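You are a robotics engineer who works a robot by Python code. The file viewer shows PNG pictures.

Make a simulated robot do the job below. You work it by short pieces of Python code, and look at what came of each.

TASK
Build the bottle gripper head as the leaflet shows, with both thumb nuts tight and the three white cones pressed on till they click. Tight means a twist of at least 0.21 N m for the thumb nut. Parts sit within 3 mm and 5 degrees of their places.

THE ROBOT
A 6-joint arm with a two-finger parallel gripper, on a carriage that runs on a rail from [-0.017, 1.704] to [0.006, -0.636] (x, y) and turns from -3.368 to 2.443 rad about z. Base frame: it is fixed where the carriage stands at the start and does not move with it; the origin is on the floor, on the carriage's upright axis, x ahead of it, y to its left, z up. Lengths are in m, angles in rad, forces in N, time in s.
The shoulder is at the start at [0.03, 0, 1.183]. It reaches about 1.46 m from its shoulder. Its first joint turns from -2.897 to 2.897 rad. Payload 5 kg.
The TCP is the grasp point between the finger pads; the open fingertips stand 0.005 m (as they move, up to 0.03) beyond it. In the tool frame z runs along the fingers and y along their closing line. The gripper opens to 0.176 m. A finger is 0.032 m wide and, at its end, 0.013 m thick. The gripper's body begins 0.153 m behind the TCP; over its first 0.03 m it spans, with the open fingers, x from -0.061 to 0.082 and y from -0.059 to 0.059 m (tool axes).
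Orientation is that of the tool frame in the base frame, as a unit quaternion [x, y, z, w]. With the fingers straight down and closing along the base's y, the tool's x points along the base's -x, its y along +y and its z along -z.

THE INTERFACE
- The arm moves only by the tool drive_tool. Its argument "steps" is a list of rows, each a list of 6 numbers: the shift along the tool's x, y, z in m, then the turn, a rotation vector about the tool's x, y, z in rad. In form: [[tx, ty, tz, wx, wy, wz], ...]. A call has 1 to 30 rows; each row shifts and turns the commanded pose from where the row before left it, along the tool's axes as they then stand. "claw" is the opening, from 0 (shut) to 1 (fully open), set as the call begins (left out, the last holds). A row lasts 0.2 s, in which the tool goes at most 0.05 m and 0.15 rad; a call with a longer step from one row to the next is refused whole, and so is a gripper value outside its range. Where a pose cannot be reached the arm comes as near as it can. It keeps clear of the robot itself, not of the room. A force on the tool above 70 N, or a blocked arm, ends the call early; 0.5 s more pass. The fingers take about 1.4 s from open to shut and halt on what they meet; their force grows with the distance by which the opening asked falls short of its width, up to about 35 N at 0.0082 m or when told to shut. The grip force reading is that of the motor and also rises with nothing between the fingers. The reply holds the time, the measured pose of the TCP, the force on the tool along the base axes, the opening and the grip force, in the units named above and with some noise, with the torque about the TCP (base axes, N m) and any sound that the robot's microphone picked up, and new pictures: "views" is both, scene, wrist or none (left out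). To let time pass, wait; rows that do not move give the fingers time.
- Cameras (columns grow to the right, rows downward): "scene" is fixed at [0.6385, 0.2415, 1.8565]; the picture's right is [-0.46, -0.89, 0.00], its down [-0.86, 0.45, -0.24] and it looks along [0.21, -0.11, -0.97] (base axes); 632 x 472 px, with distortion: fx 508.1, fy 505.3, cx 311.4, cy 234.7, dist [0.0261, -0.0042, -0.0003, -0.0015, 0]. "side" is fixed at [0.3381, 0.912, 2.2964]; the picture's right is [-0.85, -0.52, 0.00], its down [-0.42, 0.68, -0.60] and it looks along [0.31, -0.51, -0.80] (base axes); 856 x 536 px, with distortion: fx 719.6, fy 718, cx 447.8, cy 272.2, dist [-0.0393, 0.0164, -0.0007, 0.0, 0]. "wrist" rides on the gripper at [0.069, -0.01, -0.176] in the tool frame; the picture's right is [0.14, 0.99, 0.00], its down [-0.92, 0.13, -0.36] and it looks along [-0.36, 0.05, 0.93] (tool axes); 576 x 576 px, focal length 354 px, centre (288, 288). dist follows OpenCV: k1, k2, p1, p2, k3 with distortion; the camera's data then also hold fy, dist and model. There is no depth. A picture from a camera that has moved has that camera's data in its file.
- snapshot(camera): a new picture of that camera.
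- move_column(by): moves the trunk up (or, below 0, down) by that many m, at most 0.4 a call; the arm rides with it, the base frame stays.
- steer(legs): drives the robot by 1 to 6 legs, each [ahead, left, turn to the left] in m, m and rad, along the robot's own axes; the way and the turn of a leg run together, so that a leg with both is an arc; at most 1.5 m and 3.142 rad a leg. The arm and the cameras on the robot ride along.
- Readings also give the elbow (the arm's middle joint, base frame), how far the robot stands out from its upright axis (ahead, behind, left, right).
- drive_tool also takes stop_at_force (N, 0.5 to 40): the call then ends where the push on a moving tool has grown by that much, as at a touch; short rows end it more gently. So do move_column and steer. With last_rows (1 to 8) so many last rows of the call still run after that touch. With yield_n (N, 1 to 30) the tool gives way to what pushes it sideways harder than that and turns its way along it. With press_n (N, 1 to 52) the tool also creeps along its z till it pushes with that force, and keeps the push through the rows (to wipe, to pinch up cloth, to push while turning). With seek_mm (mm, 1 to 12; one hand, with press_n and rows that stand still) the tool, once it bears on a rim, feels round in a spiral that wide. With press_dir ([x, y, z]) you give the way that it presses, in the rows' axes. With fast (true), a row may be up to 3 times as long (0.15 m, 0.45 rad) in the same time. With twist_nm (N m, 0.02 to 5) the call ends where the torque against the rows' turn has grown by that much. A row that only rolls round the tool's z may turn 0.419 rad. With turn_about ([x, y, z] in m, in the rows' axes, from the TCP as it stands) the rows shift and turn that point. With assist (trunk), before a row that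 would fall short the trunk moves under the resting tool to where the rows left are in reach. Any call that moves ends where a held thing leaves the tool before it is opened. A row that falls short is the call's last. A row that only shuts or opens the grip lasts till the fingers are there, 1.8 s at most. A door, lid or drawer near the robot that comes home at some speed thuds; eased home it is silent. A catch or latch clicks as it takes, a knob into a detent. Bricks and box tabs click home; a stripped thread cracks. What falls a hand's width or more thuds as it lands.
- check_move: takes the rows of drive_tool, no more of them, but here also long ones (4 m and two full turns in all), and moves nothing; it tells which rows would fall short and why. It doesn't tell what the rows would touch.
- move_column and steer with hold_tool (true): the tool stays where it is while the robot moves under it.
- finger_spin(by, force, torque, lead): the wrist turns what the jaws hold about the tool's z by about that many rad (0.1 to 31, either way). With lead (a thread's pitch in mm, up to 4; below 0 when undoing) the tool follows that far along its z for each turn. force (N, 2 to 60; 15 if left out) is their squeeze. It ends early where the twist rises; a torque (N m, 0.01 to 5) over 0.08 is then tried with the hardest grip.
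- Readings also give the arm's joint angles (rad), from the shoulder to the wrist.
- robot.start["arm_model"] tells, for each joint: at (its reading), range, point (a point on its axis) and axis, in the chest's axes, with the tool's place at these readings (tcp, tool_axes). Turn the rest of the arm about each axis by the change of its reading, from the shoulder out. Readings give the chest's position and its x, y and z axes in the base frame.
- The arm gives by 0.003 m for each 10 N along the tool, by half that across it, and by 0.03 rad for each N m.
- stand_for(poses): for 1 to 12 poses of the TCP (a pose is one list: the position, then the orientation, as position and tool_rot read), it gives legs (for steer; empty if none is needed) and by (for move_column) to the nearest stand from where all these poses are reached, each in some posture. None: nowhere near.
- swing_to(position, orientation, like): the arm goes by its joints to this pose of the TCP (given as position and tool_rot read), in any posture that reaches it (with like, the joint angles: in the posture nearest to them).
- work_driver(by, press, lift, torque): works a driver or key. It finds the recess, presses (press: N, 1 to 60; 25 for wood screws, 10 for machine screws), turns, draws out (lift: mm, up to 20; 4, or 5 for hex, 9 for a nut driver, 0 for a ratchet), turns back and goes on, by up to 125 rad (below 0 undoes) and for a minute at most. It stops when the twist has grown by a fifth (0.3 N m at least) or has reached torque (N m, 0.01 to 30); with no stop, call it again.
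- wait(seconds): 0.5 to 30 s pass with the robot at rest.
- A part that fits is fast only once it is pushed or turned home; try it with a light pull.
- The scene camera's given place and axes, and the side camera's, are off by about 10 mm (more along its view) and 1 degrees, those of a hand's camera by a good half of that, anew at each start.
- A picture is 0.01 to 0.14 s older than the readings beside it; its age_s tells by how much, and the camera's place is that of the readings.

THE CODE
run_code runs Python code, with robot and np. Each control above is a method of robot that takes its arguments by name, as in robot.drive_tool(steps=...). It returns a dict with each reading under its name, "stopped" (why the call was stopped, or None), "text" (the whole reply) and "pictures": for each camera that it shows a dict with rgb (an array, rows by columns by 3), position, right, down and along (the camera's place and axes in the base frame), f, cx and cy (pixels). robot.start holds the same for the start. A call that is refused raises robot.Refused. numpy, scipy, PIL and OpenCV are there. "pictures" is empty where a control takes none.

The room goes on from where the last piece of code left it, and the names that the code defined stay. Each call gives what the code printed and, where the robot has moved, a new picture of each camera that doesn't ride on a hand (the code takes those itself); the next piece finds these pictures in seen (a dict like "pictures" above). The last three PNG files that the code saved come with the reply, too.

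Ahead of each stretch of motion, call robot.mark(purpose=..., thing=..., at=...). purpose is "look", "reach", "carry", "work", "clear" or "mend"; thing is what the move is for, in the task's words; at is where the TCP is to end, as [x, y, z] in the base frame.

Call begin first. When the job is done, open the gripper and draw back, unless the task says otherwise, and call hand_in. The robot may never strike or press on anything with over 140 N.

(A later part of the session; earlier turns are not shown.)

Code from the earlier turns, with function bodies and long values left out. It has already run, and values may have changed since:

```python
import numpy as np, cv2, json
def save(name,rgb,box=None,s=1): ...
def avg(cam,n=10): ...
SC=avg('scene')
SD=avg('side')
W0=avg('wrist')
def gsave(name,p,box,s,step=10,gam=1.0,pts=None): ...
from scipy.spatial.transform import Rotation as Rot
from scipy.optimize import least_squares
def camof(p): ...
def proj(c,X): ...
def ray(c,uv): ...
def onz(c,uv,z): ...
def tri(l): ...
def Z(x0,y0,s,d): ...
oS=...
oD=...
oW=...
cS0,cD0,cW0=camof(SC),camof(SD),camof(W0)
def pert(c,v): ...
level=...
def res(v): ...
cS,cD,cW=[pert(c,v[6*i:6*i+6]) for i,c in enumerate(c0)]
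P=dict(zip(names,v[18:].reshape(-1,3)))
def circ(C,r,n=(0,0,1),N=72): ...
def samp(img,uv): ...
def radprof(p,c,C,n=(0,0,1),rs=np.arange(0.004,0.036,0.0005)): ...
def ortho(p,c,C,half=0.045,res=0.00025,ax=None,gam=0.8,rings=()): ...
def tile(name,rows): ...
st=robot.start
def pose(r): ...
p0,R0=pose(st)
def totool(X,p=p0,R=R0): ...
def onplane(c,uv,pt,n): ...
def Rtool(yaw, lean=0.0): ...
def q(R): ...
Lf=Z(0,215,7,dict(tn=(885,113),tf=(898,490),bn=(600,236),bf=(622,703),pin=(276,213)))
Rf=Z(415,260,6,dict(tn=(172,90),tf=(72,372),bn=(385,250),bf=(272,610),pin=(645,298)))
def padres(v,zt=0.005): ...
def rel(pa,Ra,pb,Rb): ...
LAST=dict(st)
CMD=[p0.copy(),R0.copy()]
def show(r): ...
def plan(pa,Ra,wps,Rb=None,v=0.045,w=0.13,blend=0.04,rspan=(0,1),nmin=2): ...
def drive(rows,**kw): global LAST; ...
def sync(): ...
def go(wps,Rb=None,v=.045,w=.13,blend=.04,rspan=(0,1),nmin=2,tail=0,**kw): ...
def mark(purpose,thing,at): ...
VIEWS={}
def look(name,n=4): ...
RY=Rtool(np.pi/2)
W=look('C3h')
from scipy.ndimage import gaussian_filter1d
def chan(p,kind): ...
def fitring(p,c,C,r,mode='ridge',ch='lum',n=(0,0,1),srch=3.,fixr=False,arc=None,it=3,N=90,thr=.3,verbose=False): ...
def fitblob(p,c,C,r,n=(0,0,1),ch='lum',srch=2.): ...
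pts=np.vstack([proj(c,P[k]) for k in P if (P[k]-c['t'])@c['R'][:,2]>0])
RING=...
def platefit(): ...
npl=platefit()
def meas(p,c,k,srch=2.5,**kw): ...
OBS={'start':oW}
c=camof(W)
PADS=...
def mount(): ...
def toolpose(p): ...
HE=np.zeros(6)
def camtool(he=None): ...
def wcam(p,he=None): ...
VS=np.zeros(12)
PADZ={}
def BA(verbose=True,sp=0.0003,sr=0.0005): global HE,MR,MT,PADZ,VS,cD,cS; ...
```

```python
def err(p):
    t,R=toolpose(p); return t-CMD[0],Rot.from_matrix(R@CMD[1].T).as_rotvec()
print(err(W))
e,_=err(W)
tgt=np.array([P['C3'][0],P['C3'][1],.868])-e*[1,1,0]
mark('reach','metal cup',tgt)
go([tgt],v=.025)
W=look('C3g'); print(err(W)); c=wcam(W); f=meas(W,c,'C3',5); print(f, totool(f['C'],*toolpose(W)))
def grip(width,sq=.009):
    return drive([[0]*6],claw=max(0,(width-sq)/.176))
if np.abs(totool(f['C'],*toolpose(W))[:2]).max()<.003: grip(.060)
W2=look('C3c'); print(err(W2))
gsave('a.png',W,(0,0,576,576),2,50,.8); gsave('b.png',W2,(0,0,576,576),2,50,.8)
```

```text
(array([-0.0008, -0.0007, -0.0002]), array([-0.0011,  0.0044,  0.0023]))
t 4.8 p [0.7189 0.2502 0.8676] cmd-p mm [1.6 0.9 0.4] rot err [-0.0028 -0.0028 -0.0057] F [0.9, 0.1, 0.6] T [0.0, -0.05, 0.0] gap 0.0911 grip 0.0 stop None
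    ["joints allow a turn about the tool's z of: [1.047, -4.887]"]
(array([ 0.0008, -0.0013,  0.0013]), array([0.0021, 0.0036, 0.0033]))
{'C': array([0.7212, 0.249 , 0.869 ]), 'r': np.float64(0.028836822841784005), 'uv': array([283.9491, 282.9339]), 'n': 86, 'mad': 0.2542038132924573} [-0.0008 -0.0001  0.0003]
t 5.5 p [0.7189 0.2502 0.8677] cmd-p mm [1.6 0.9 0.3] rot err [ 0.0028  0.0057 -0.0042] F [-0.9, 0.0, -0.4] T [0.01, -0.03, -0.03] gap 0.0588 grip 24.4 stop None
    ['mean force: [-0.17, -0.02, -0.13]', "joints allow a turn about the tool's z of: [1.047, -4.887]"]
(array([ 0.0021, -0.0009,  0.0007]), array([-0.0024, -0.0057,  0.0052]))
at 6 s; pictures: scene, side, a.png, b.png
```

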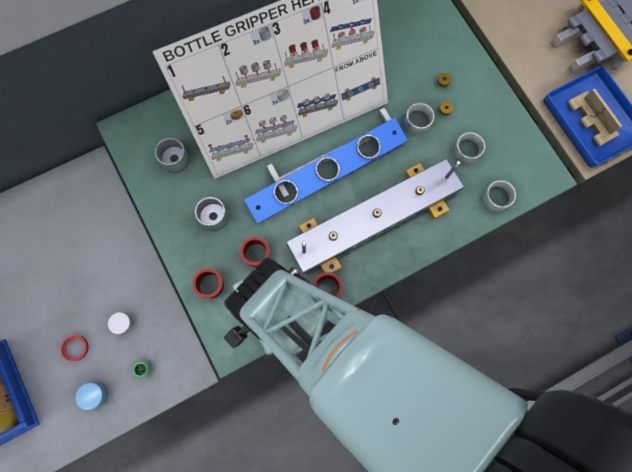

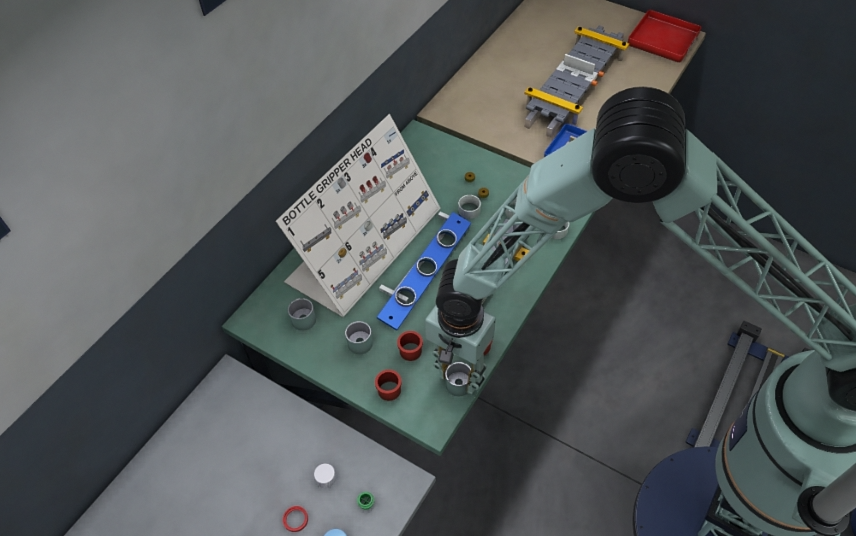

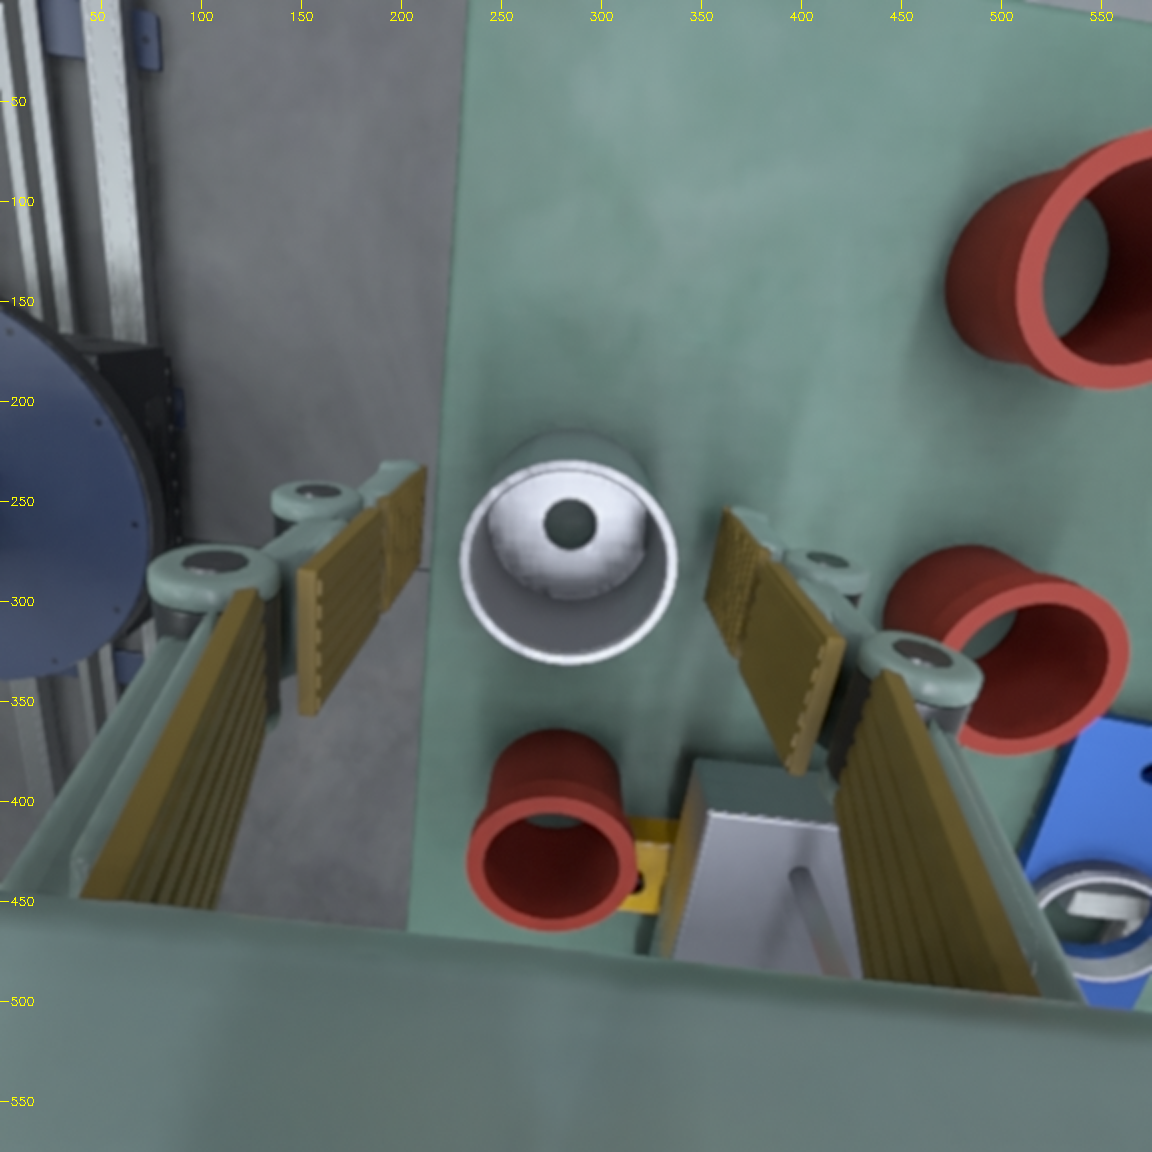

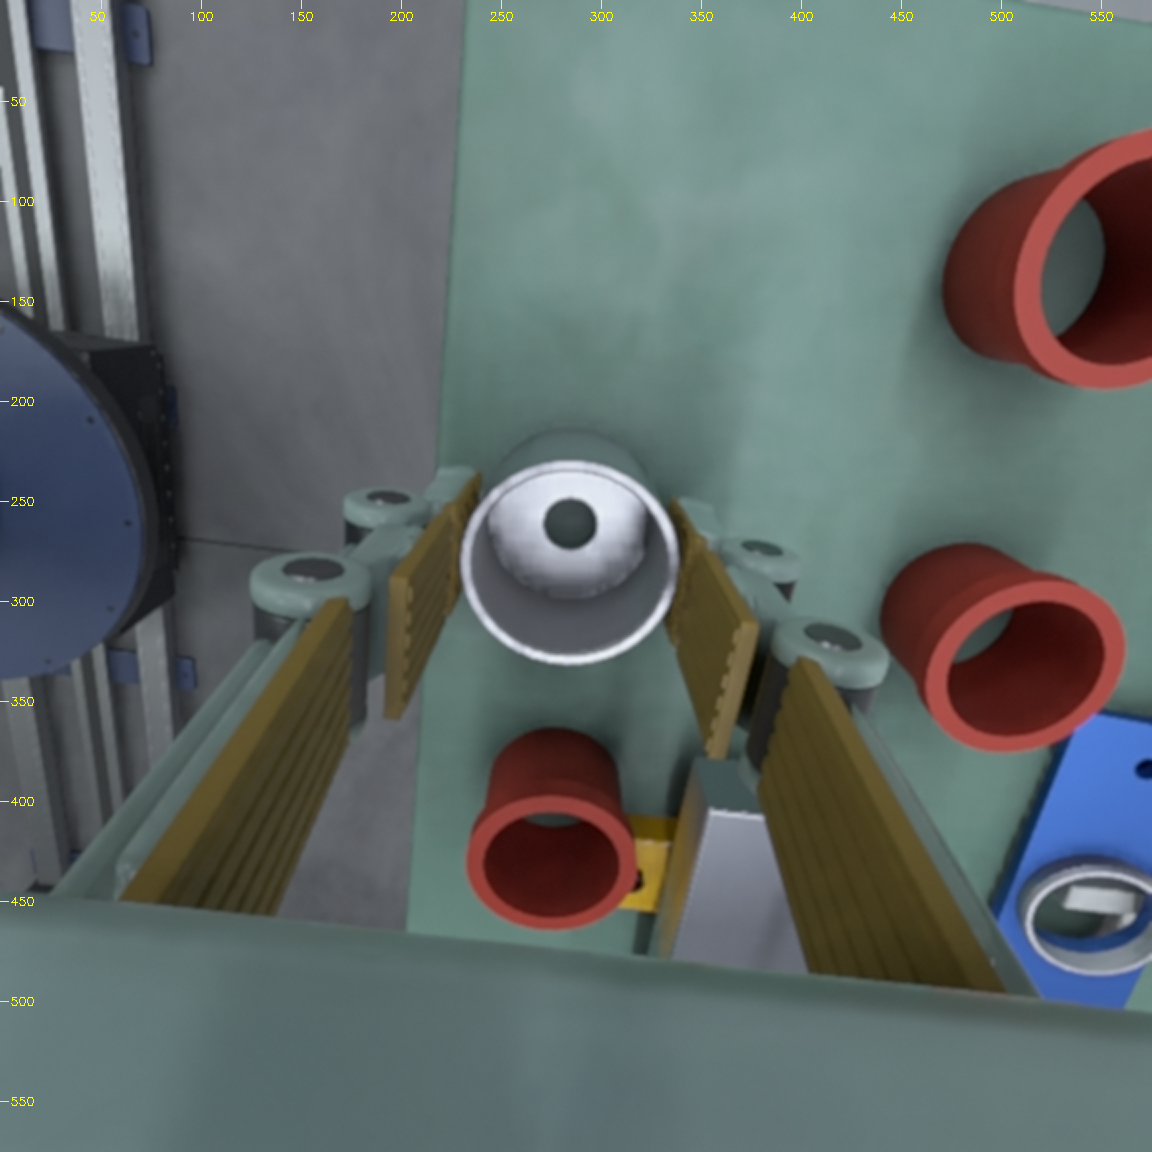

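```python
def resect(p,o,c=None,prior=(.002,.002)):
    c=wcam(p) if c is None else c; ks=[k for k in o if k in P]
    def f(v): return np.r_[((proj(pert(c,v),np.array([P[k] for k in ks]))-np.array([o[k] for k in ks]))/.25).ravel(),v[:3]/prior[0],v[3:]/prior[1]]
    s=least_squares(f,np.zeros(6),x_scale=.01,loss='soft_l1'); return pert(c,s.x),s
def auto(name,keys,srch=6):
    p=VIEWS[name]; c=wcam(p); o={}
    for k in keys:
        f=meas(p,c,k,srch)
        if f is None: print(k,'none'); continue
        print(name,k,'r',round(f['r'],4),'d',((f['C']-P[k])*1000).round(1),f['n'],round(f['mad'],2))
        if f['mad']<.35: o[k]=f['uv']
    OBS[name]=o
auto('C3g',['C3','S1','S2','S3']); auto('C3c',['S1','S2','S3','cL'])
def fk(r):
    m=st['arm_model']; T=np.eye(4)
    for a,a0,pt,ax in zip(r['joint angles'],m['at'],m['point'],m['axis']):
        ax=np.array(ax,float)
        if np.linalg.norm(ax)<.5: continue
        R=Rot.from_rotvec(ax/np.linalg.norm(ax)*(a-a0)).as_matrix(); A=np.eye(4); A[:3,:3]=R; A[:3,3]=np.array(pt)-R@pt; T=T@A
    return (T@np.r_[m['tcp'],1])[:3]+r['chest position'],T[:3,:3]@np.array(m['tool_axes']).T
for k,p in VIEWS.items():
    r=p['reading']; c,s=resect(p,OBS[k]); ct=camtool(); R=c['R']@ct['R'].T; t=c['t']-R@ct['t']
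    print(k,'read',pose(r)[0],'cam',toolpose(p)[0],'fk',fk(r)[0],'resect',t,'chest',r['chest position'],r['robot x, y, heading'])
    print('     rot: cam-read',Rot.from_matrix(toolpose(p)[1]@pose(r)[1].T).as_rotvec(),'fk-read',Rot.from_matrix(fk(r)[1]@pose(r)[1].T).as_rotvec(),'res-read',Rot.from_matrix(R@pose(r)[1].T).as_rotvec(),r['joint angles'])
```

```text
C3g C3 r 0.0288 d [ 1.4 -1.4  0. ] 86 0.28
C3g S1 r 0.0294 d [ 2.3 -1.9  0. ] 61 0.11
C3g S2 r 0.0292 d [ 1.3 -2.2  0. ] 85 0.1
C3g S3 r 0.0294 d [ 2.2 -1.2  0. ] 43 0.09
C3c S1 r 0.0293 d [ 3.1 -0.9  0. ] 80 0.19
C3c S2 r 0.0292 d [ 2.9 -1.3  0. ] 82 0.1
C3c S3 r 0.0293 d [ 2.8 -0.7  0. ] 44 0.09
C3c cL r 0.0241 d [ 3.1 -1.1  0.9] 61 0.2
start read [ 0.6302 -0.1443  1.1419] cam [ 0.6301 -0.1444  1.1418] fk [ 0.6299 -0.144   1.1401] resect [ 0.63   -0.1445  1.1417] chest [0.0003, 0.0002, 1.1827] [0.0014, -0.0028, 0.0]
     rot: cam-read [ 0.0001 -0.0003  0.0005] fk-read [0.0006 0.0024 0.0021] res-read [-0.0002 -0.0003  0.0002] [0.236, 0.339, 0.0, 2.035, 0.0, 0.77, -0.236]
C3h read [0.7202 0.2524 0.9297] cam [0.72   0.2513 0.9298] fk [0.7209 0.2515 0.9287] resect [0.72   0.2514 0.93  ] chest [0.0, 0.0, 1.1827] [0.0014, -0.0028, 0.0]
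     rot: cam-read [ 0.0003  0.0001 -0.0005] fk-read [-0.0005  0.0009  0.0011] res-read [-0.0005 -0.0003  0.0002] [-0.349, 0.714, 0.0, 1.895, 0.0, 0.538, 1.916]
C3g read [0.7189 0.2502 0.8676] cam [0.7213 0.2498 0.8693] fk [0.7205 0.2513 0.8677] resect [0.7199 0.251  0.8684] chest [0.0002, 0.0002, 1.1827] [0.0014, -0.0028, 0.0]
     rot: cam-read [-0.0007  0.0008 -0.0024] fk-read [-0.0001  0.0008  0.0001] res-read [ 0.0006  0.0018 -0.001 ] [-0.347, 0.792, 0.0, 1.909, 0.009, 0.443, 1.904]
C3c read [0.7189 0.2502 0.8677] cam [0.7227 0.2502 0.8687] fk [0.7201 0.2503 0.8669] resect [0.72   0.251  0.8686] chest [0.0003, 0.0002, 1.1827] [0.0014, -0.0028, 0.0]
     rot: cam-read [0.0004 0.     0.001 ] fk-read [0.0009 0.0023 0.    ] res-read [0.0032 0.0021 0.0004] [-0.349, 0.791, 0.0, 1.915, -0.007, 0.433, 1.922]
at 6 s; pictures: none, as the robot has not moved
```

```python
Rtrue=np.array(st['arm_model']['tool_axes'],float).T; u_,s_,v_=np.linalg.svd(Rtrue); Rtrue=u_@v_
dR=Rtrue@R0.T
fix=lambda x: p0+dR@(np.array(x)-p0)
CMD[0]=fix(CMD[0]); CMD[1]=dR@CMD[1]
VIEWS['start']['cmd']=p0.copy(); VIEWS['C3h']['cmd']=fix([.7207,.252,.93]); VIEWS['C3g']['cmd']=CMD[0].copy(); VIEWS['C3c']['cmd']=CMD[0].copy()
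def look(name,n=4,free=True):
    p=avg('wrist',n); p['reading']=LAST; p['cmd']=CMD[0].copy() if free else None; VIEWS[name]=p; return p
def toolpose(p):
    c=camof(p); Rc=c['R']@MR.T; tc=c['t']-Rc@MT; tr,Rr=pose(p['reading']); tf=fk(p['reading'])[0]+[0,0,.001]
    R=Rot.from_matrix(np.array([Rc,Rc,Rr])).mean().as_matrix()
    t=(.35*p['cmd']+.25*tr+.12*tc+.28*tf) if p.get('cmd') is not None else (.4*tr+.2*tc+.4*tf)
    return t,R
BA(sp=.0005,sr=.001)
print({k:P[k] for k in ['nL','nM','nR','C3','sR']})
def inhand(p,r,z,mode='ridge',ch='lum',n=(0,0,1),C=None,srch=6,**kw):
    return fitring(p,camtool(),[0,0,z] if C is None else C,r,mode,ch,n,srch,**kw)
t,R=toolpose(VIEWS['C3c']); ztop=t[2]-P['C3'][2]
print(ztop,inhand(VIEWS['C3c'],.0288,ztop))
for z in [.04,.043,.046]: print(inhand(VIEWS['C3c'],.009,z,'out'))
nR=P['nR']
mark('carry','metal cup',[nR[0],nR[1],.910])
go([[CMD[0][0],CMD[0][1],.985],[nR[0],nR[1],.985],[nR[0],nR[1],.932]],RY,blend=.06)
W=look('nRh'); gsave('a.png',W,(0,0,576,576),2,50,.8); gsave('b.png',W,(220,200,350,350),7,10,.8,proj(wcam(W),nR))
```

```text
rms 0.64 HE [-0.001   0.002  -0.0058  0.0002 -0.0025  0.0003] sd [0.0003 0.0004 0.0019 0.0017 0.0015 0.0013] 
VS [-0.0016 -0.0041  0.0014 -0.0057  0.0117 -0.0072 -0.0008 -0.0043 -0.0077  0.0092 -0.0005 -0.0023] 
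pad [ 0.0157 -0.0404  0.016   0.0176 -0.0436] {'start': (0.1761, np.float64(0.0057)), 'C3h': (0.0911, np.float64(0.0278))}
start [-0.1 -0.1  0.   0.2 -0.3 -0.8] {'bNR': (0.1, 0.6), 'pFL': (-0.0, -0.6)}
C3h [-0.2 -0.2 -0.1 -1.2 -0.3  0.4] {}
C3g [ 0.1  0.1 -0.1  0.2  0.3  0.9] {}
C3c [ 0.2  0.3  0.3  0.8  0.2 -0.4] {}
{'nL': array([0.8142, 0.0827, 0.8731]), 'nM': array([ 0.8156, -0.0187,  0.8731]), 'nR': array([ 0.8164, -0.1201,  0.8732]), 'C3': array([0.7198, 0.2504, 0.8686]), 'sR': array([ 0.8168, -0.1866,  0.9435])}
-0.0006230530489373942 {'C': array([-0.0005,  0.0003, -0.0006]), 'r': np.float64(0.028772229825606496), 'uv': array([284.5653, 283.0736]), 'n': 90, 'mad': 0.2038802447061803}
{'C': array([-0.0009,  0.    ,  0.04  ]), 'r': np.float64(0.008776938440704977), 'uv': array([284.7066, 261.6654]), 'n': 90, 'mad': 0.015737321656861012}
{'C': array([-0.0018,  0.0001,  0.043 ]), 'r': np.float64(0.00889518718238519), 'uv': array([284.7054, 261.6649]), 'n': 90, 'mad': 0.012451318689315208}
{'C': array([-0.0027,  0.0002,  0.046 ]), 'r': np.float64(0.009013096420831488), 'uv': array([284.7028, 261.6639]), 'n': 90, 'mad': 0.00486102659596438}
t 8.7 p [ 0.8163 -0.1195  0.9327] cmd-p mm [ 0.1 -0.6 -0.7] rot err [-0.0042 -0.0014 -0.0057] F [0.0, -0.3, -2.4] T [0.0, 0.0, -0.02] gap 0.0588 grip 30.3 stop None
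    ["joints allow a turn about the tool's z of: [1.571, -4.363]"]
at 9 s; pictures: scene, side, a.png, b.png
```

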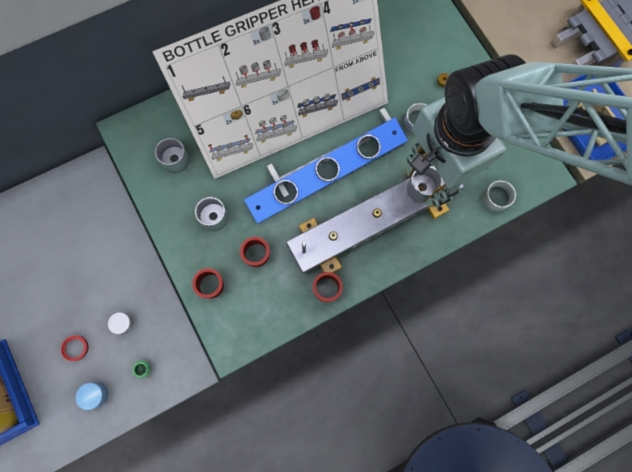

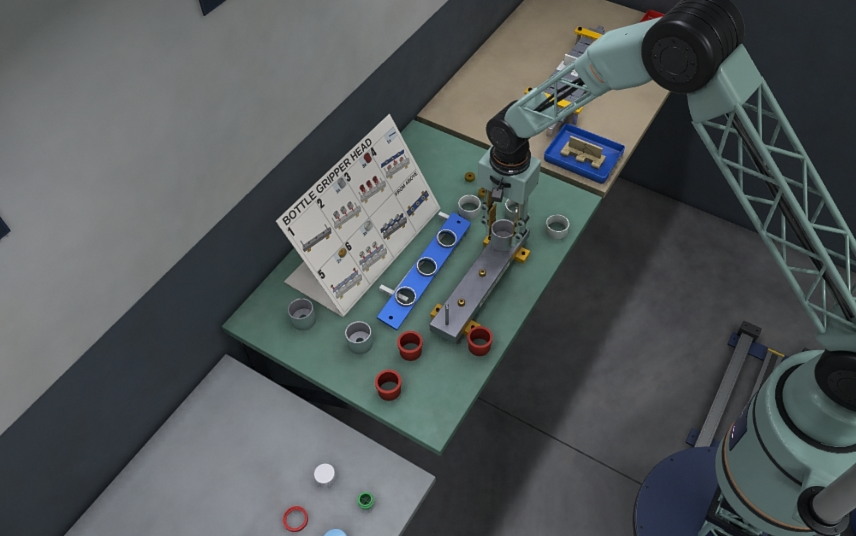

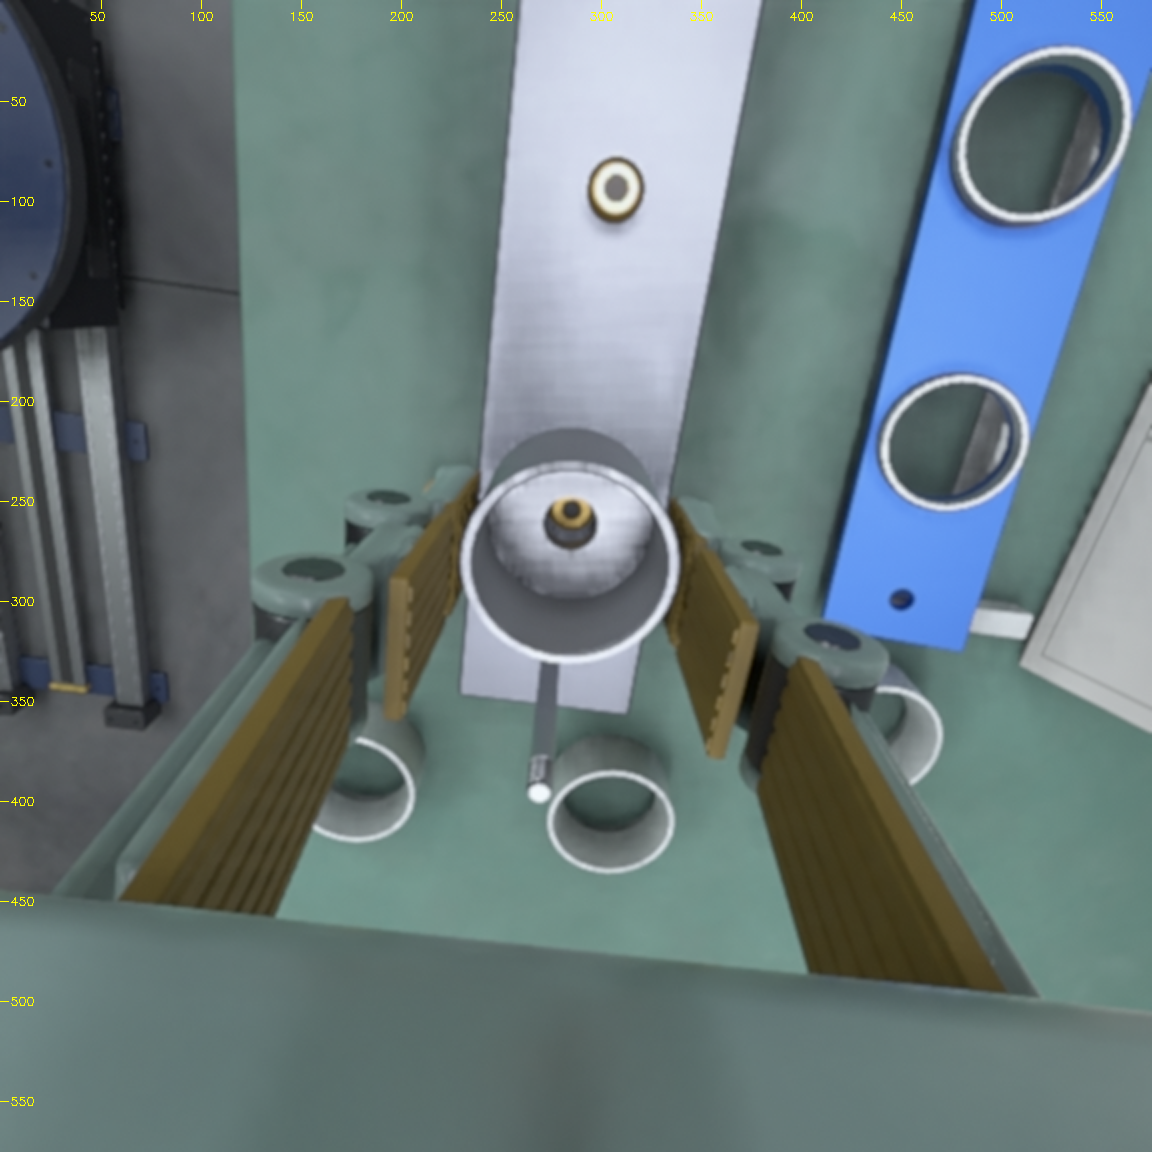

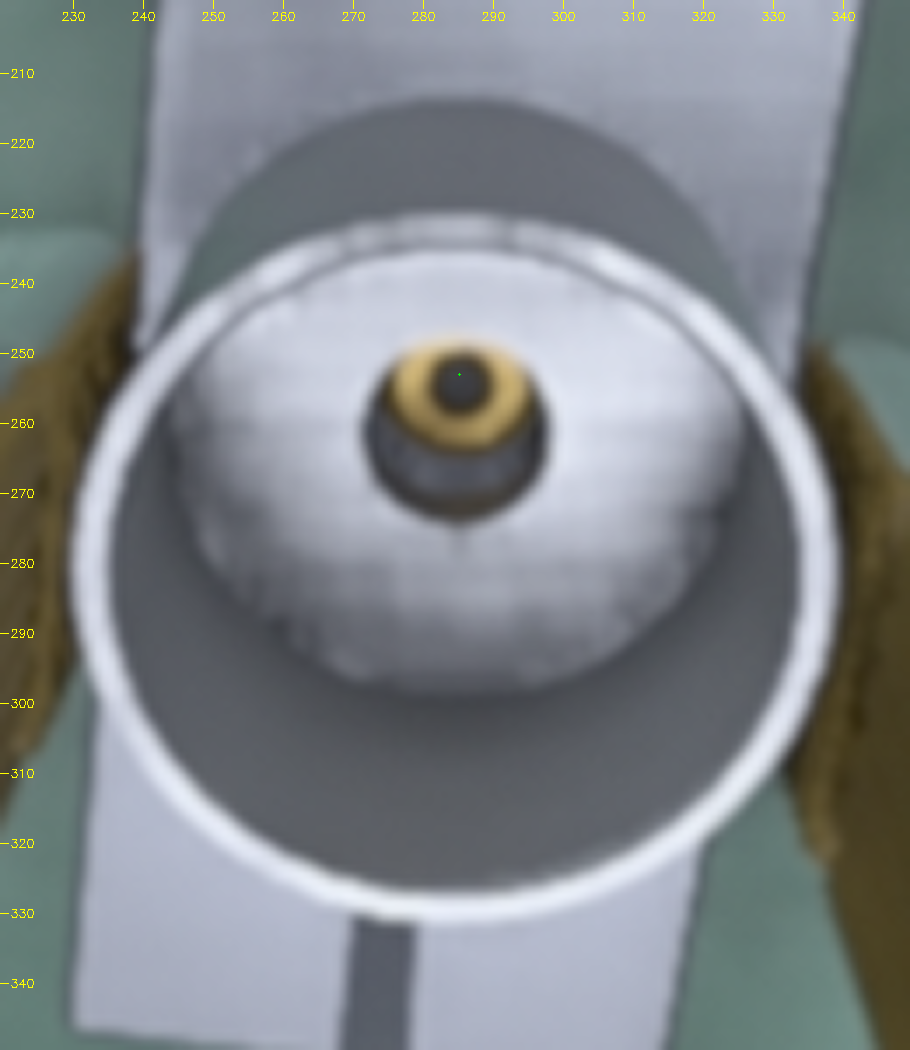

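```python
RING.update({k:(.0033,'out','r') for k in ['nL','nM','nR']}); RING.update({k:(.003,'in','lum') for k in ['sL','sR']})
auto('nRh',['cM','cR','hR','K2','nM','nR','sR'],3)
OBS['nRh'].update(Z(0,0,2,dict(bNR=(461,693),bFR=(627,713),pNR=(822,637),pFR=(964,652))))
OBS['nRh'].pop('pNR')
BA(sp=.0005,sr=.001)
print({k:P[k] for k in ['nL','nM','nR','C3','sR','C2','C1']})
def truepose(name):
    c,s=resect(VIEWS[name],OBS[name],prior=(.0007,.0012)); ct=camtool(); R=c['R']@ct['R'].T; return c['t']-R@ct['t'],R
t,R=truepose('nRh'); print(t,CMD[0],Rot.from_matrix(R@CMD[1].T).as_rotvec())
top=inhand(W,.0288,-.0006); hole=inhand(W,.0088,.039,'out',arc=lambda d:d[:,0]<.005); print(top,hole)
print('hole in base',t+R@hole['C'],'rim',t+R@top['C'],P['nR'])
```

```text
nRh cM r 0.0238 d [ 0.5 -0.6  0.2] 90 0.22
nRh cR r 0.0238 d [ 0.6 -0.8  0.2] 90 0.11
nRh hR r 0.0047 d [ 0.4 -1.   0.1] 90 0.09
nRh K2 r 0.0285 d [ 0.7 -0.9  0. ] 90 0.0
nRh nM r 0.0036 d [ 0.2 -0.8  0. ] 90 0.09
nRh nR r 0.0034 d [ 0.4 -1.   0. ] 90 0.02
nRh sR r 0.0032 d [ 0.5 -1.8  0. ] 90 0.09
rms 0.7 HE [-0.0008  0.0019 -0.0057 -0.0006 -0.0028 -0.0001] sd [0.0003 0.0003 0.0019 0.0013 0.0012 0.0011] 
VS [-0.0034 -0.0042  0.0011 -0.0058  0.0098 -0.0067 -0.0021 -0.0056 -0.0071  0.0101 -0.0012 -0.0019] 
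pad [ 0.0157 -0.0404  0.0161  0.0176 -0.0435] {'start': (0.1761, np.float64(0.0057)), 'C3h': (0.0911, np.float64(0.0278))}
start [-0.1 -0.5  0.2  0.  -0.1 -0.8] {'bNR': (0.2, 0.8), 'sR': (-0.5, 0.1), 'pFL': (0.0, -0.5)}
C3h [-0.1 -0.2 -0.  -1.7 -0.3  0.8] {}
C3g [ 0.2 -0.  -0.1  0.1  0.3  1.1] {}
C3c [ 0.3  0.2  0.3  0.8  0.3 -0.3] {}
nRh [-0.2  0.6 -0.5  0.3 -0.1 -0.7] {}
{'nL': array([0.8144, 0.0825, 0.8731]), 'nM': array([ 0.8157, -0.0189,  0.8732]), 'nR': array([ 0.8166, -0.1202,  0.8732]), 'C3': array([0.7199, 0.2503, 0.8687]), 'sR': array([ 0.817 , -0.1871,  0.9437]), 'C2': array([0.9754, 0.2782, 0.8687]), 'C1': array([1.1305, 0.2966, 0.8687])}
[ 0.8162 -0.119   0.9324] [ 0.8164 -0.1201  0.932 ] [0.0028 0.0018 0.0042]
{'C': array([-0.0003,  0.0004, -0.0006]), 'r': np.float64(0.02848516223886646), 'uv': array([284.9224, 282.7448]), 'n': 88, 'mad': 0.28391959683759566} {'C': array([-0.0005,  0.    ,  0.039 ]), 'r': np.float64(0.008768690503162374), 'uv': array([284.7157, 261.6799]), 'n': 63, 'mad': 0.0856956376295403}
hole in base [ 0.8162 -0.1195  0.8934] rim [ 0.8166 -0.1193  0.933 ] [ 0.8166 -0.1202  0.8732]
at 9 s; pictures: none, as the robot has not moved
```

```python
x,y=CMD[0][:2]+[.0003,-.0008]
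go([[x,y,.925],[x,y,.907]],v=.005,stop_at_force=6,blend=.003)
W=look('nRd',free=False); gsave('b.png',W,(220,200,350,350),7,10,.8,proj(wcam(W),P['nR']))
print(LAST['text'])
```

```text
t 10.7 p [ 0.8163 -0.1204  0.9136] cmd-p mm [ 0.4 -0.5 -6.6] rot err [-0.0042 -0.0014 -0.0057] F [-0.8, -0.7, -0.5] T [0.02, -0.03, -0.01] gap 0.0588 grip 30.0 stop stopped in row 7: the force on the tool changed by as much as was asked; the commanded pose now lies on the row's line, as far along as the tool got
    ["joints allow a turn about the tool's z of: [1.571, -4.363]", "stopped in row 7: the force on the tool changed by as much as was asked; the commanded pose now lies on the row's line, as far along as the tool got"]
time_s: 10.7
position: [0.8163, -0.1204, 0.9136]
tool_rot: [0.705, 0.709, 0.001, -0.002]
ft_force: [-0.8, -0.7, -0.5]
ft_torque: [0.02, -0.03, -0.01]
finger_gap: 0.0588
finger_force: 30.0
joint angles: [0.154, 0.789, 0.0, 1.749, 0.003, 0.606, 1.41]
elbow: [0.5164, -0.0724, 1.6076]
joints allow a turn about the tool's z of: [1.571, -4.363]
trunk travel left (down, up): [-0.15, 0.2]
robot x, y, heading: [0.0014, -0.0028, 0.0]
stands out: [0.881, 0.247, 1.935, 0.867]
chest position: [0.0003, 0.0002, 1.1827]
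chest axes: [[1.0, 0.0, 0.0], [0.0, 1.0, 0.0], [0.0, 0.0, 1.0]]
stopped in row 7: the force on the tool changed by as much as was asked; the commanded pose now lies on the row's line, as far along as the tool got
at 11 s; pictures: scene, side, b.png
```

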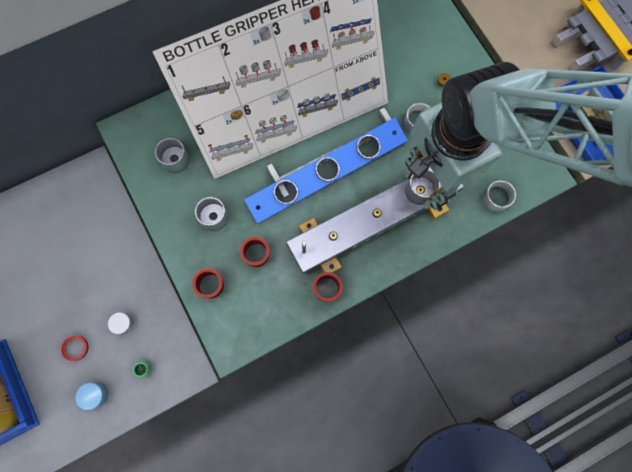

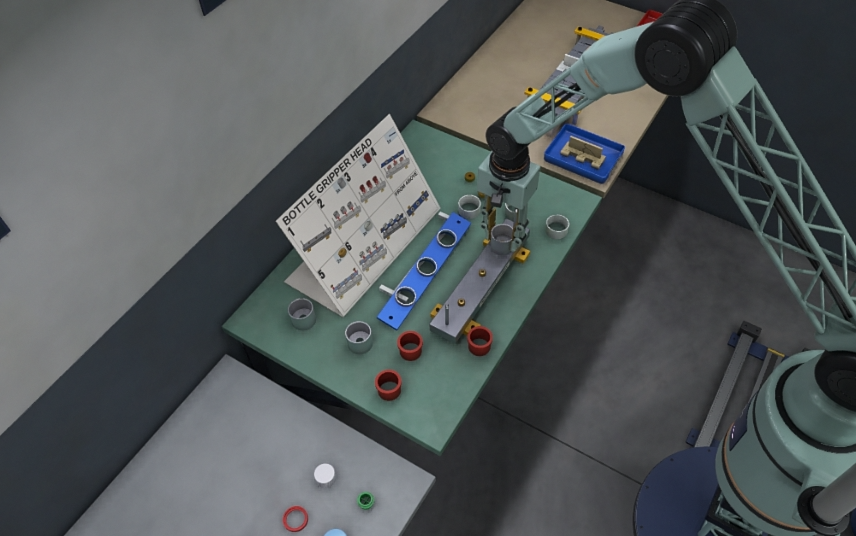

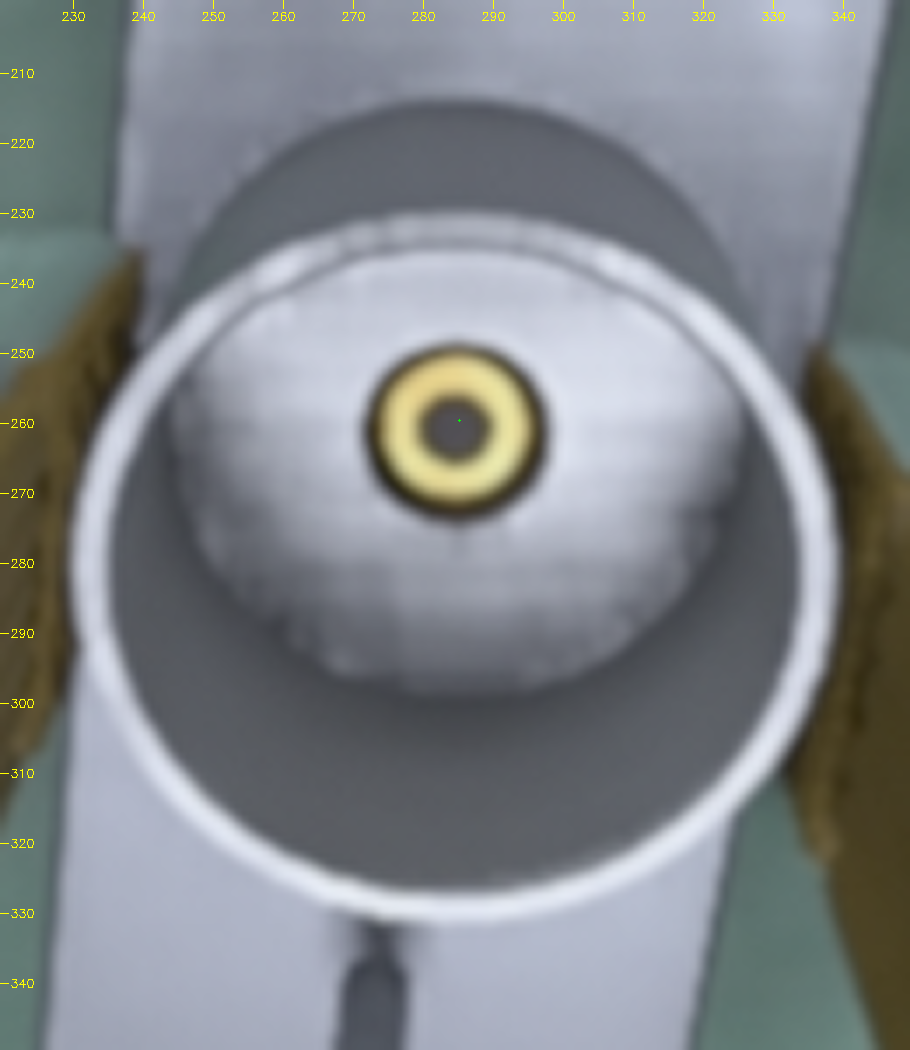

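```python
ct=camtool()
for z in [.046,.049,.052]:
    print(z,proj(ct,circ([-.0004,.0002,z],.030))[:,1].min())
for z in [.046,.049,.052]:
    print(z,fitring(SD,cD,[P['C3'][0],P['C3'][1],.8687-z],.030,'out','lum',srch=2,fixr=True,arc=lambda d:d@np.array([-.5,.86,0])>.005))
CMD[0][2]=LAST['position'][2]
mark('work','metal cup',[CMD[0][0],CMD[0][1],.910])
r=drive([[0]*6]*5,press_n=18)
W=look('nRp',free=False); gsave('b.png',W,(220,200,350,350),7,10,.8,proj(wcam(W),P['nR']))
```

```text
0.046 213.3616667509972
0.049 212.57329850890778
0.052 211.8039042558509
0.046 {'C': array([0.719 , 0.2523, 0.8227]), 'r': 0.03, 'uv': array([458.3531, 384.0963]), 'n': 41, 'mad': 0.09605734277010536}
0.049 {'C': array([0.7198, 0.2511, 0.8197]), 'r': 0.03, 'uv': array([458.3437, 384.1264]), 'n': 41, 'mad': 0.09760060231387283}
0.052 {'C': array([0.7205, 0.2498, 0.8167]), 'r': 0.03, 'uv': array([458.3425, 384.1572]), 'n': 41, 'mad': 0.09328989744476332}
t 11.8 p [ 0.8157 -0.1211  0.914 ] cmd-p mm [ 1.   0.2 -0.4] rot err [-0.0014  0.0014 -0.0014] F [-3.9, 2.1, 15.2] T [0.06, 0.14, -0.04] gap 0.0588 grip 30.5 stop None
    ['mean force: [-4.24, 1.8, 12.56]', "joints allow a turn about the tool's z of: [1.571, -4.363]"]
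at 12 s; pictures: scene, side, b.png
```

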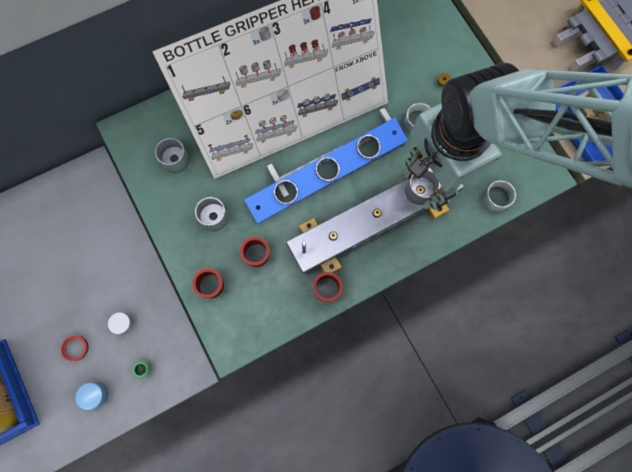

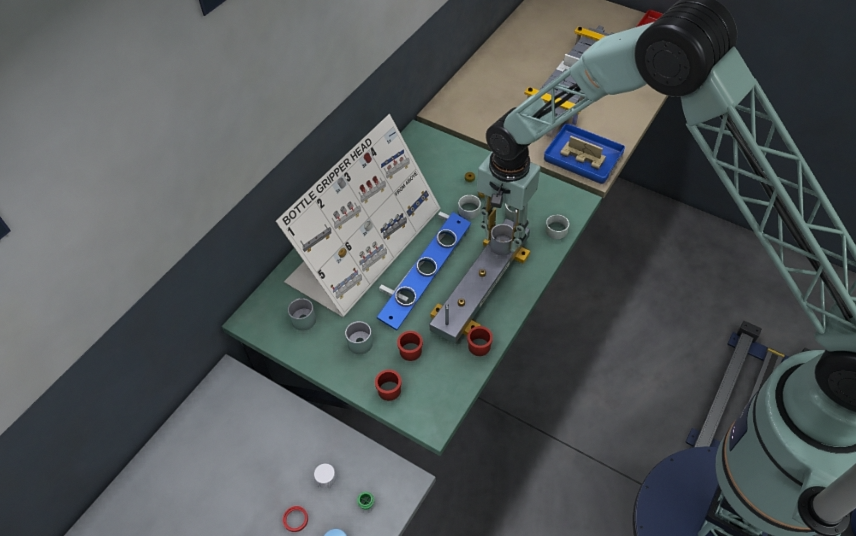

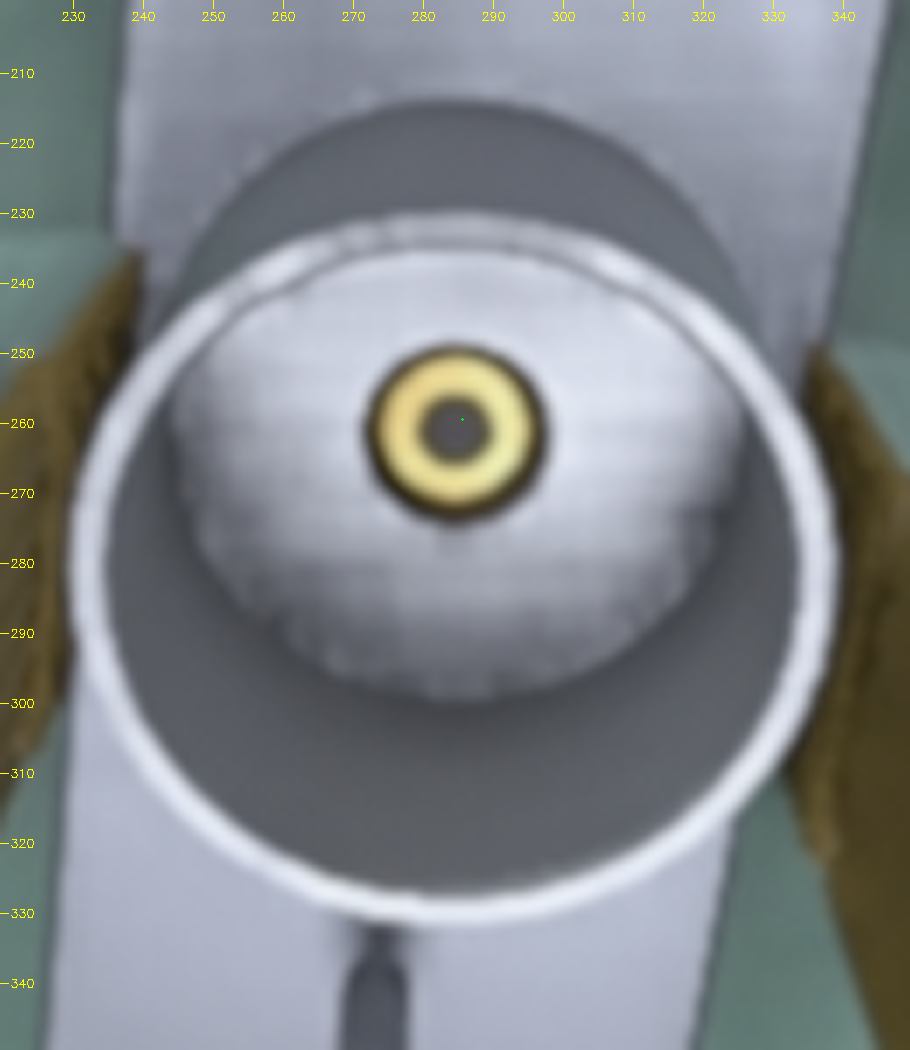

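```python
for a,b in [((220.5,378.5),(440,450.5)),((96,122.5),(222.5,325))]: print('table corner',tri([(cS,a),(cD,b)]))
CMD[0][2]=LAST['position'][2]-.0003*17
mark('clear','metal cup',[CMD[0][0],CMD[0][1],.98])
drive([[0,0,-.004,0,0,0]],claw=.48)
drive([[0]*6],claw=.48) if LAST['finger_gap']<.066 else None
tg=np.array([P['C2'][0],P['C2'][1],.868])
mark('reach','metal cup',tg)
go([[CMD[0][0],CMD[0][1],.985],[tg[0],tg[1],.96],tg],RY,blend=.05)
W=look('C2g'); f=meas(W,wcam(W),'C2',6); print(f,totool(f['C'],*toolpose(W)))
gsave('a.png',W,(0,0,576,576),2,50,.8)
```

```text
table corner [0.6713 0.4073 0.8181]
table corner [1.2873 0.4124 0.8211]
t 12.6 p [ 0.8189 -0.1207  0.9108] cmd-p mm [-2.2 -0.2  2.1] rot err [-0.0014  0.0014 -0.0014] F [0.3, -0.8, 0.5] T [0.0, -0.03, -0.01] gap 0.0843 grip 0.0 stop None
    ["joints allow a turn about the tool's z of: [1.571, -4.363]"]
t 16.0 p [0.9761 0.2799 0.8645] cmd-p mm [-0.7 -1.7  3.5] rot err [-0.      0.     -0.0014] F [-0.3, 0.2, -0.7] T [0.06, -0.06, 0.01] gap 0.0839 grip 0.0 stop None
    ["joints allow a turn about the tool's z of: [1.047, -4.712]"]
{'C': array([0.9737, 0.2776, 0.8687]), 'r': np.float64(0.0289715058516358), 'uv': array([279.1053, 285.3693]), 'n': 88, 'mad': 0.22931853043360487} [-0.0014 -0.0026 -0.0027]
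at 16 s; pictures: scene, side, a.png
```

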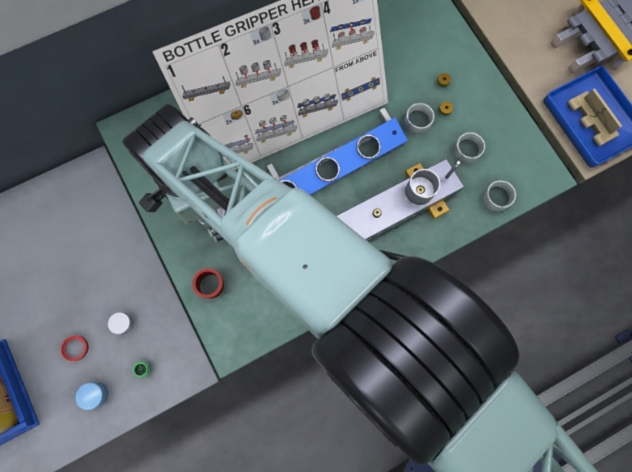

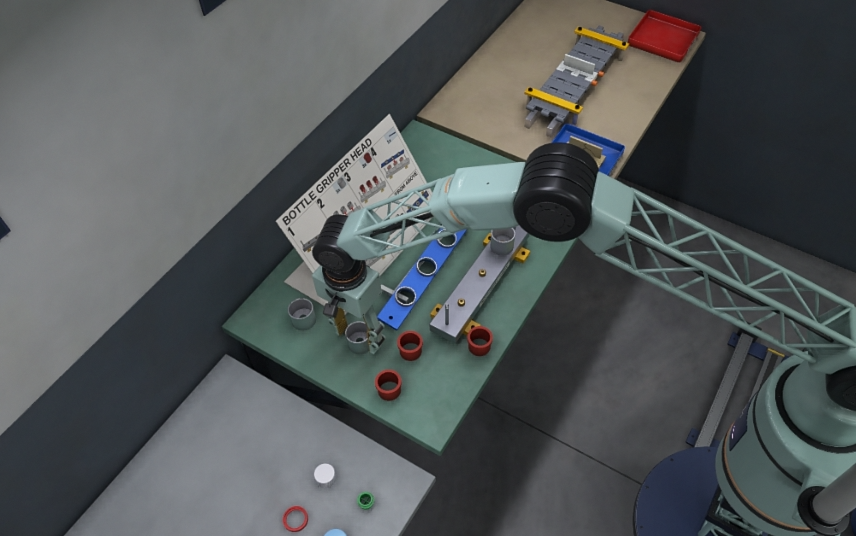

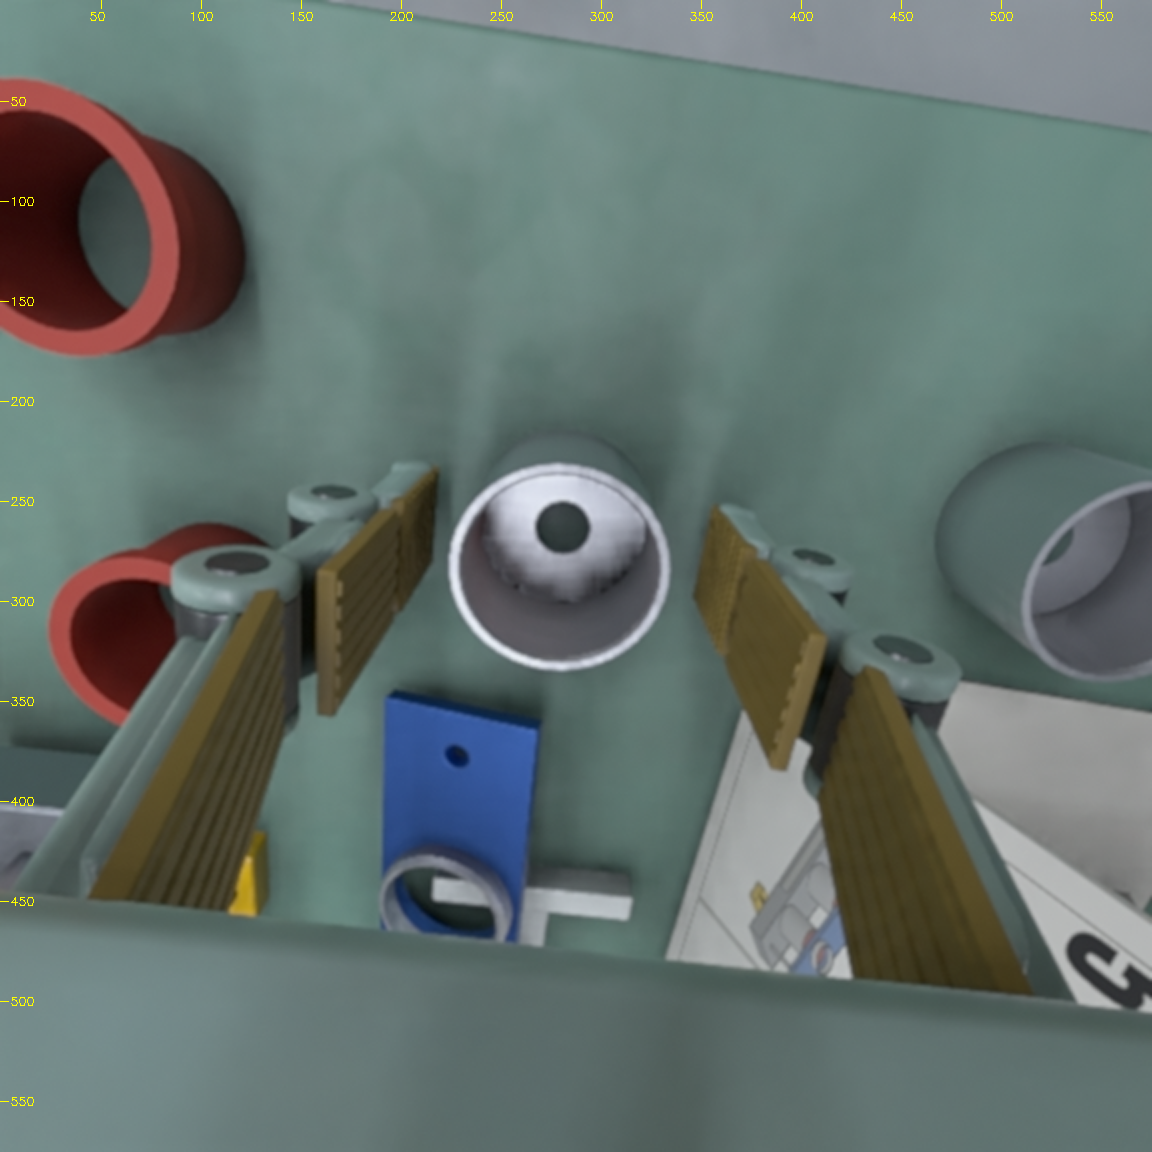

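```python
W['cmd']=None
auto('C2g',['C2','C1','S3','S1','hL','cL'],6)
BA(sp=.0005,sr=.001)
def resync(name):
    t,R=truepose(name); print('resync by',((t-CMD[0])*1000).round(1),'rot',Rot.from_matrix(R@CMD[1].T).as_rotvec()); CMD[0]=t.copy()
resync('C2g'); print({k:P[k] for k in ['nL','nM','nR','C2','C1']})
tg=np.array([P['C2'][0],P['C2'][1],.868])
mark('reach','metal cup',tg)
drive([rel(CMD[0],CMD[1],tg,CMD[1]),[0]*6,[0]*6,[0]*6],claw=.051/.176)
W=look('C2c'); top=inhand(W,.0288,-.0006); hole=inhand(W,.0088,.039,'out'); print(top,hole)
if abs(LAST['finger_gap']-.0588)<.002:
    n=P['nM']; mark('carry','metal cup',[n[0],n[1],.913])
    xy=n[:2]-(RY@hole['C'])[:2]
    go([[tg[0],tg[1],.975],[xy[0],xy[1],.985],[xy[0],xy[1],.934]],RY,blend=.06)
    W=look('nMh'); gsave('a.png',W,(0,0,576,576),2,50,.8)
```

```text
C2g C2 r 0.0288 d [-1.2  0.3  0. ] 88 0.22
C2g C1 r 0.0285 d [-0.7 -0.2  0. ] 47 0.22
C2g S3 r 0.0292 d [-0.3  0.   0. ] 51 0.1
C2g S1 r 0.0295 d [0.2 0.2 0. ] 36 0.01
C2g hL r 0.0045 d [-0.9  0.2 -0.3] 90 0.09
C2g cL r 0.0251 d [-0.2 -0.5 -0.1] 48 0.2
rms 0.73 HE [-0.0008  0.0019 -0.0058 -0.0008 -0.0028 -0.0005] sd [0.0003 0.0003 0.0019 0.0011 0.0011 0.001 ] 
VS [-0.0029 -0.0034  0.0006 -0.0066  0.0103 -0.0064 -0.0019 -0.0051 -0.0092  0.0091 -0.0013 -0.0018] 
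pad [ 0.0157 -0.0404  0.0161  0.0176 -0.0435] {'start': (0.1761, np.float64(0.0056)), 'C3h': (0.0911, np.float64(0.0277))}
start [ 0.  -0.4  0.2  0.  -0.1 -0.4] {'bNR': (0.2, 0.8), 'pFL': (0.0, -0.5)}
C3h [-0.2 -0.2 -0.  -1.7 -0.2  0.8] {}
C3g [ 0.1 -0.1 -0.1  0.1  0.3  1.2] {}
C3c [ 0.1  0.3  0.2  0.2 -0.2 -0.3] {}
nRh [-0.2  0.8 -0.4  0.2  0.  -0.5] {}
C2g [ 0.3 -0.1  0.1  0.6  0.3 -0.4] {}
resync by [ 1.7  1.3 -3. ] rot [0.0014 0.0009 0.0005]
{'nL': array([0.8143, 0.0827, 0.8734]), 'nM': array([ 0.8156, -0.0187,  0.8735]), 'nR': array([ 0.8165, -0.12  ,  0.8735]), 'C2': array([0.9745, 0.2785, 0.8691]), 'C1': array([1.1298, 0.2964, 0.8692])}
t 16.8 p [0.9745 0.2786 0.8676] cmd-p mm [ 0.  -0.1  0.4] rot err [-0.      0.     -0.0014] F [-0.3, 0.4, 0.2] T [0.03, -0.02, 0.01] gap 0.0592 grip 25.0 stop None
    ['mean force: [0.22, -0.38, 0.16]', "joints allow a turn about the tool's z of: [1.047, -4.712]"]
{'C': array([ 0.    ,  0.0001, -0.0006]), 'r': np.float64(0.028894128568606625), 'uv': array([284.5191, 282.118 ]), 'n': 90, 'mad': 0.21635202882259044} {'C': array([-0.0001,  0.0001,  0.039 ]), 'r': np.float64(0.008772400883786563), 'uv': array([284.9598, 260.9908]), 'n': 90, 'mad': 0.0898116289622736}
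t 19.9 p [ 0.8136 -0.019   0.9346] cmd-p mm [ 1.9  0.4 -0.6] rot err [ 0.0028 -0.0028 -0.    ] F [0.2, -0.4, -2.2] T [-0.01, -0.04, -0.01] gap 0.059 grip 34.0 stop None
    ["joints allow a turn about the tool's z of: [1.396, -4.538]"]
at 20 s; pictures: scene, side, a.png
```

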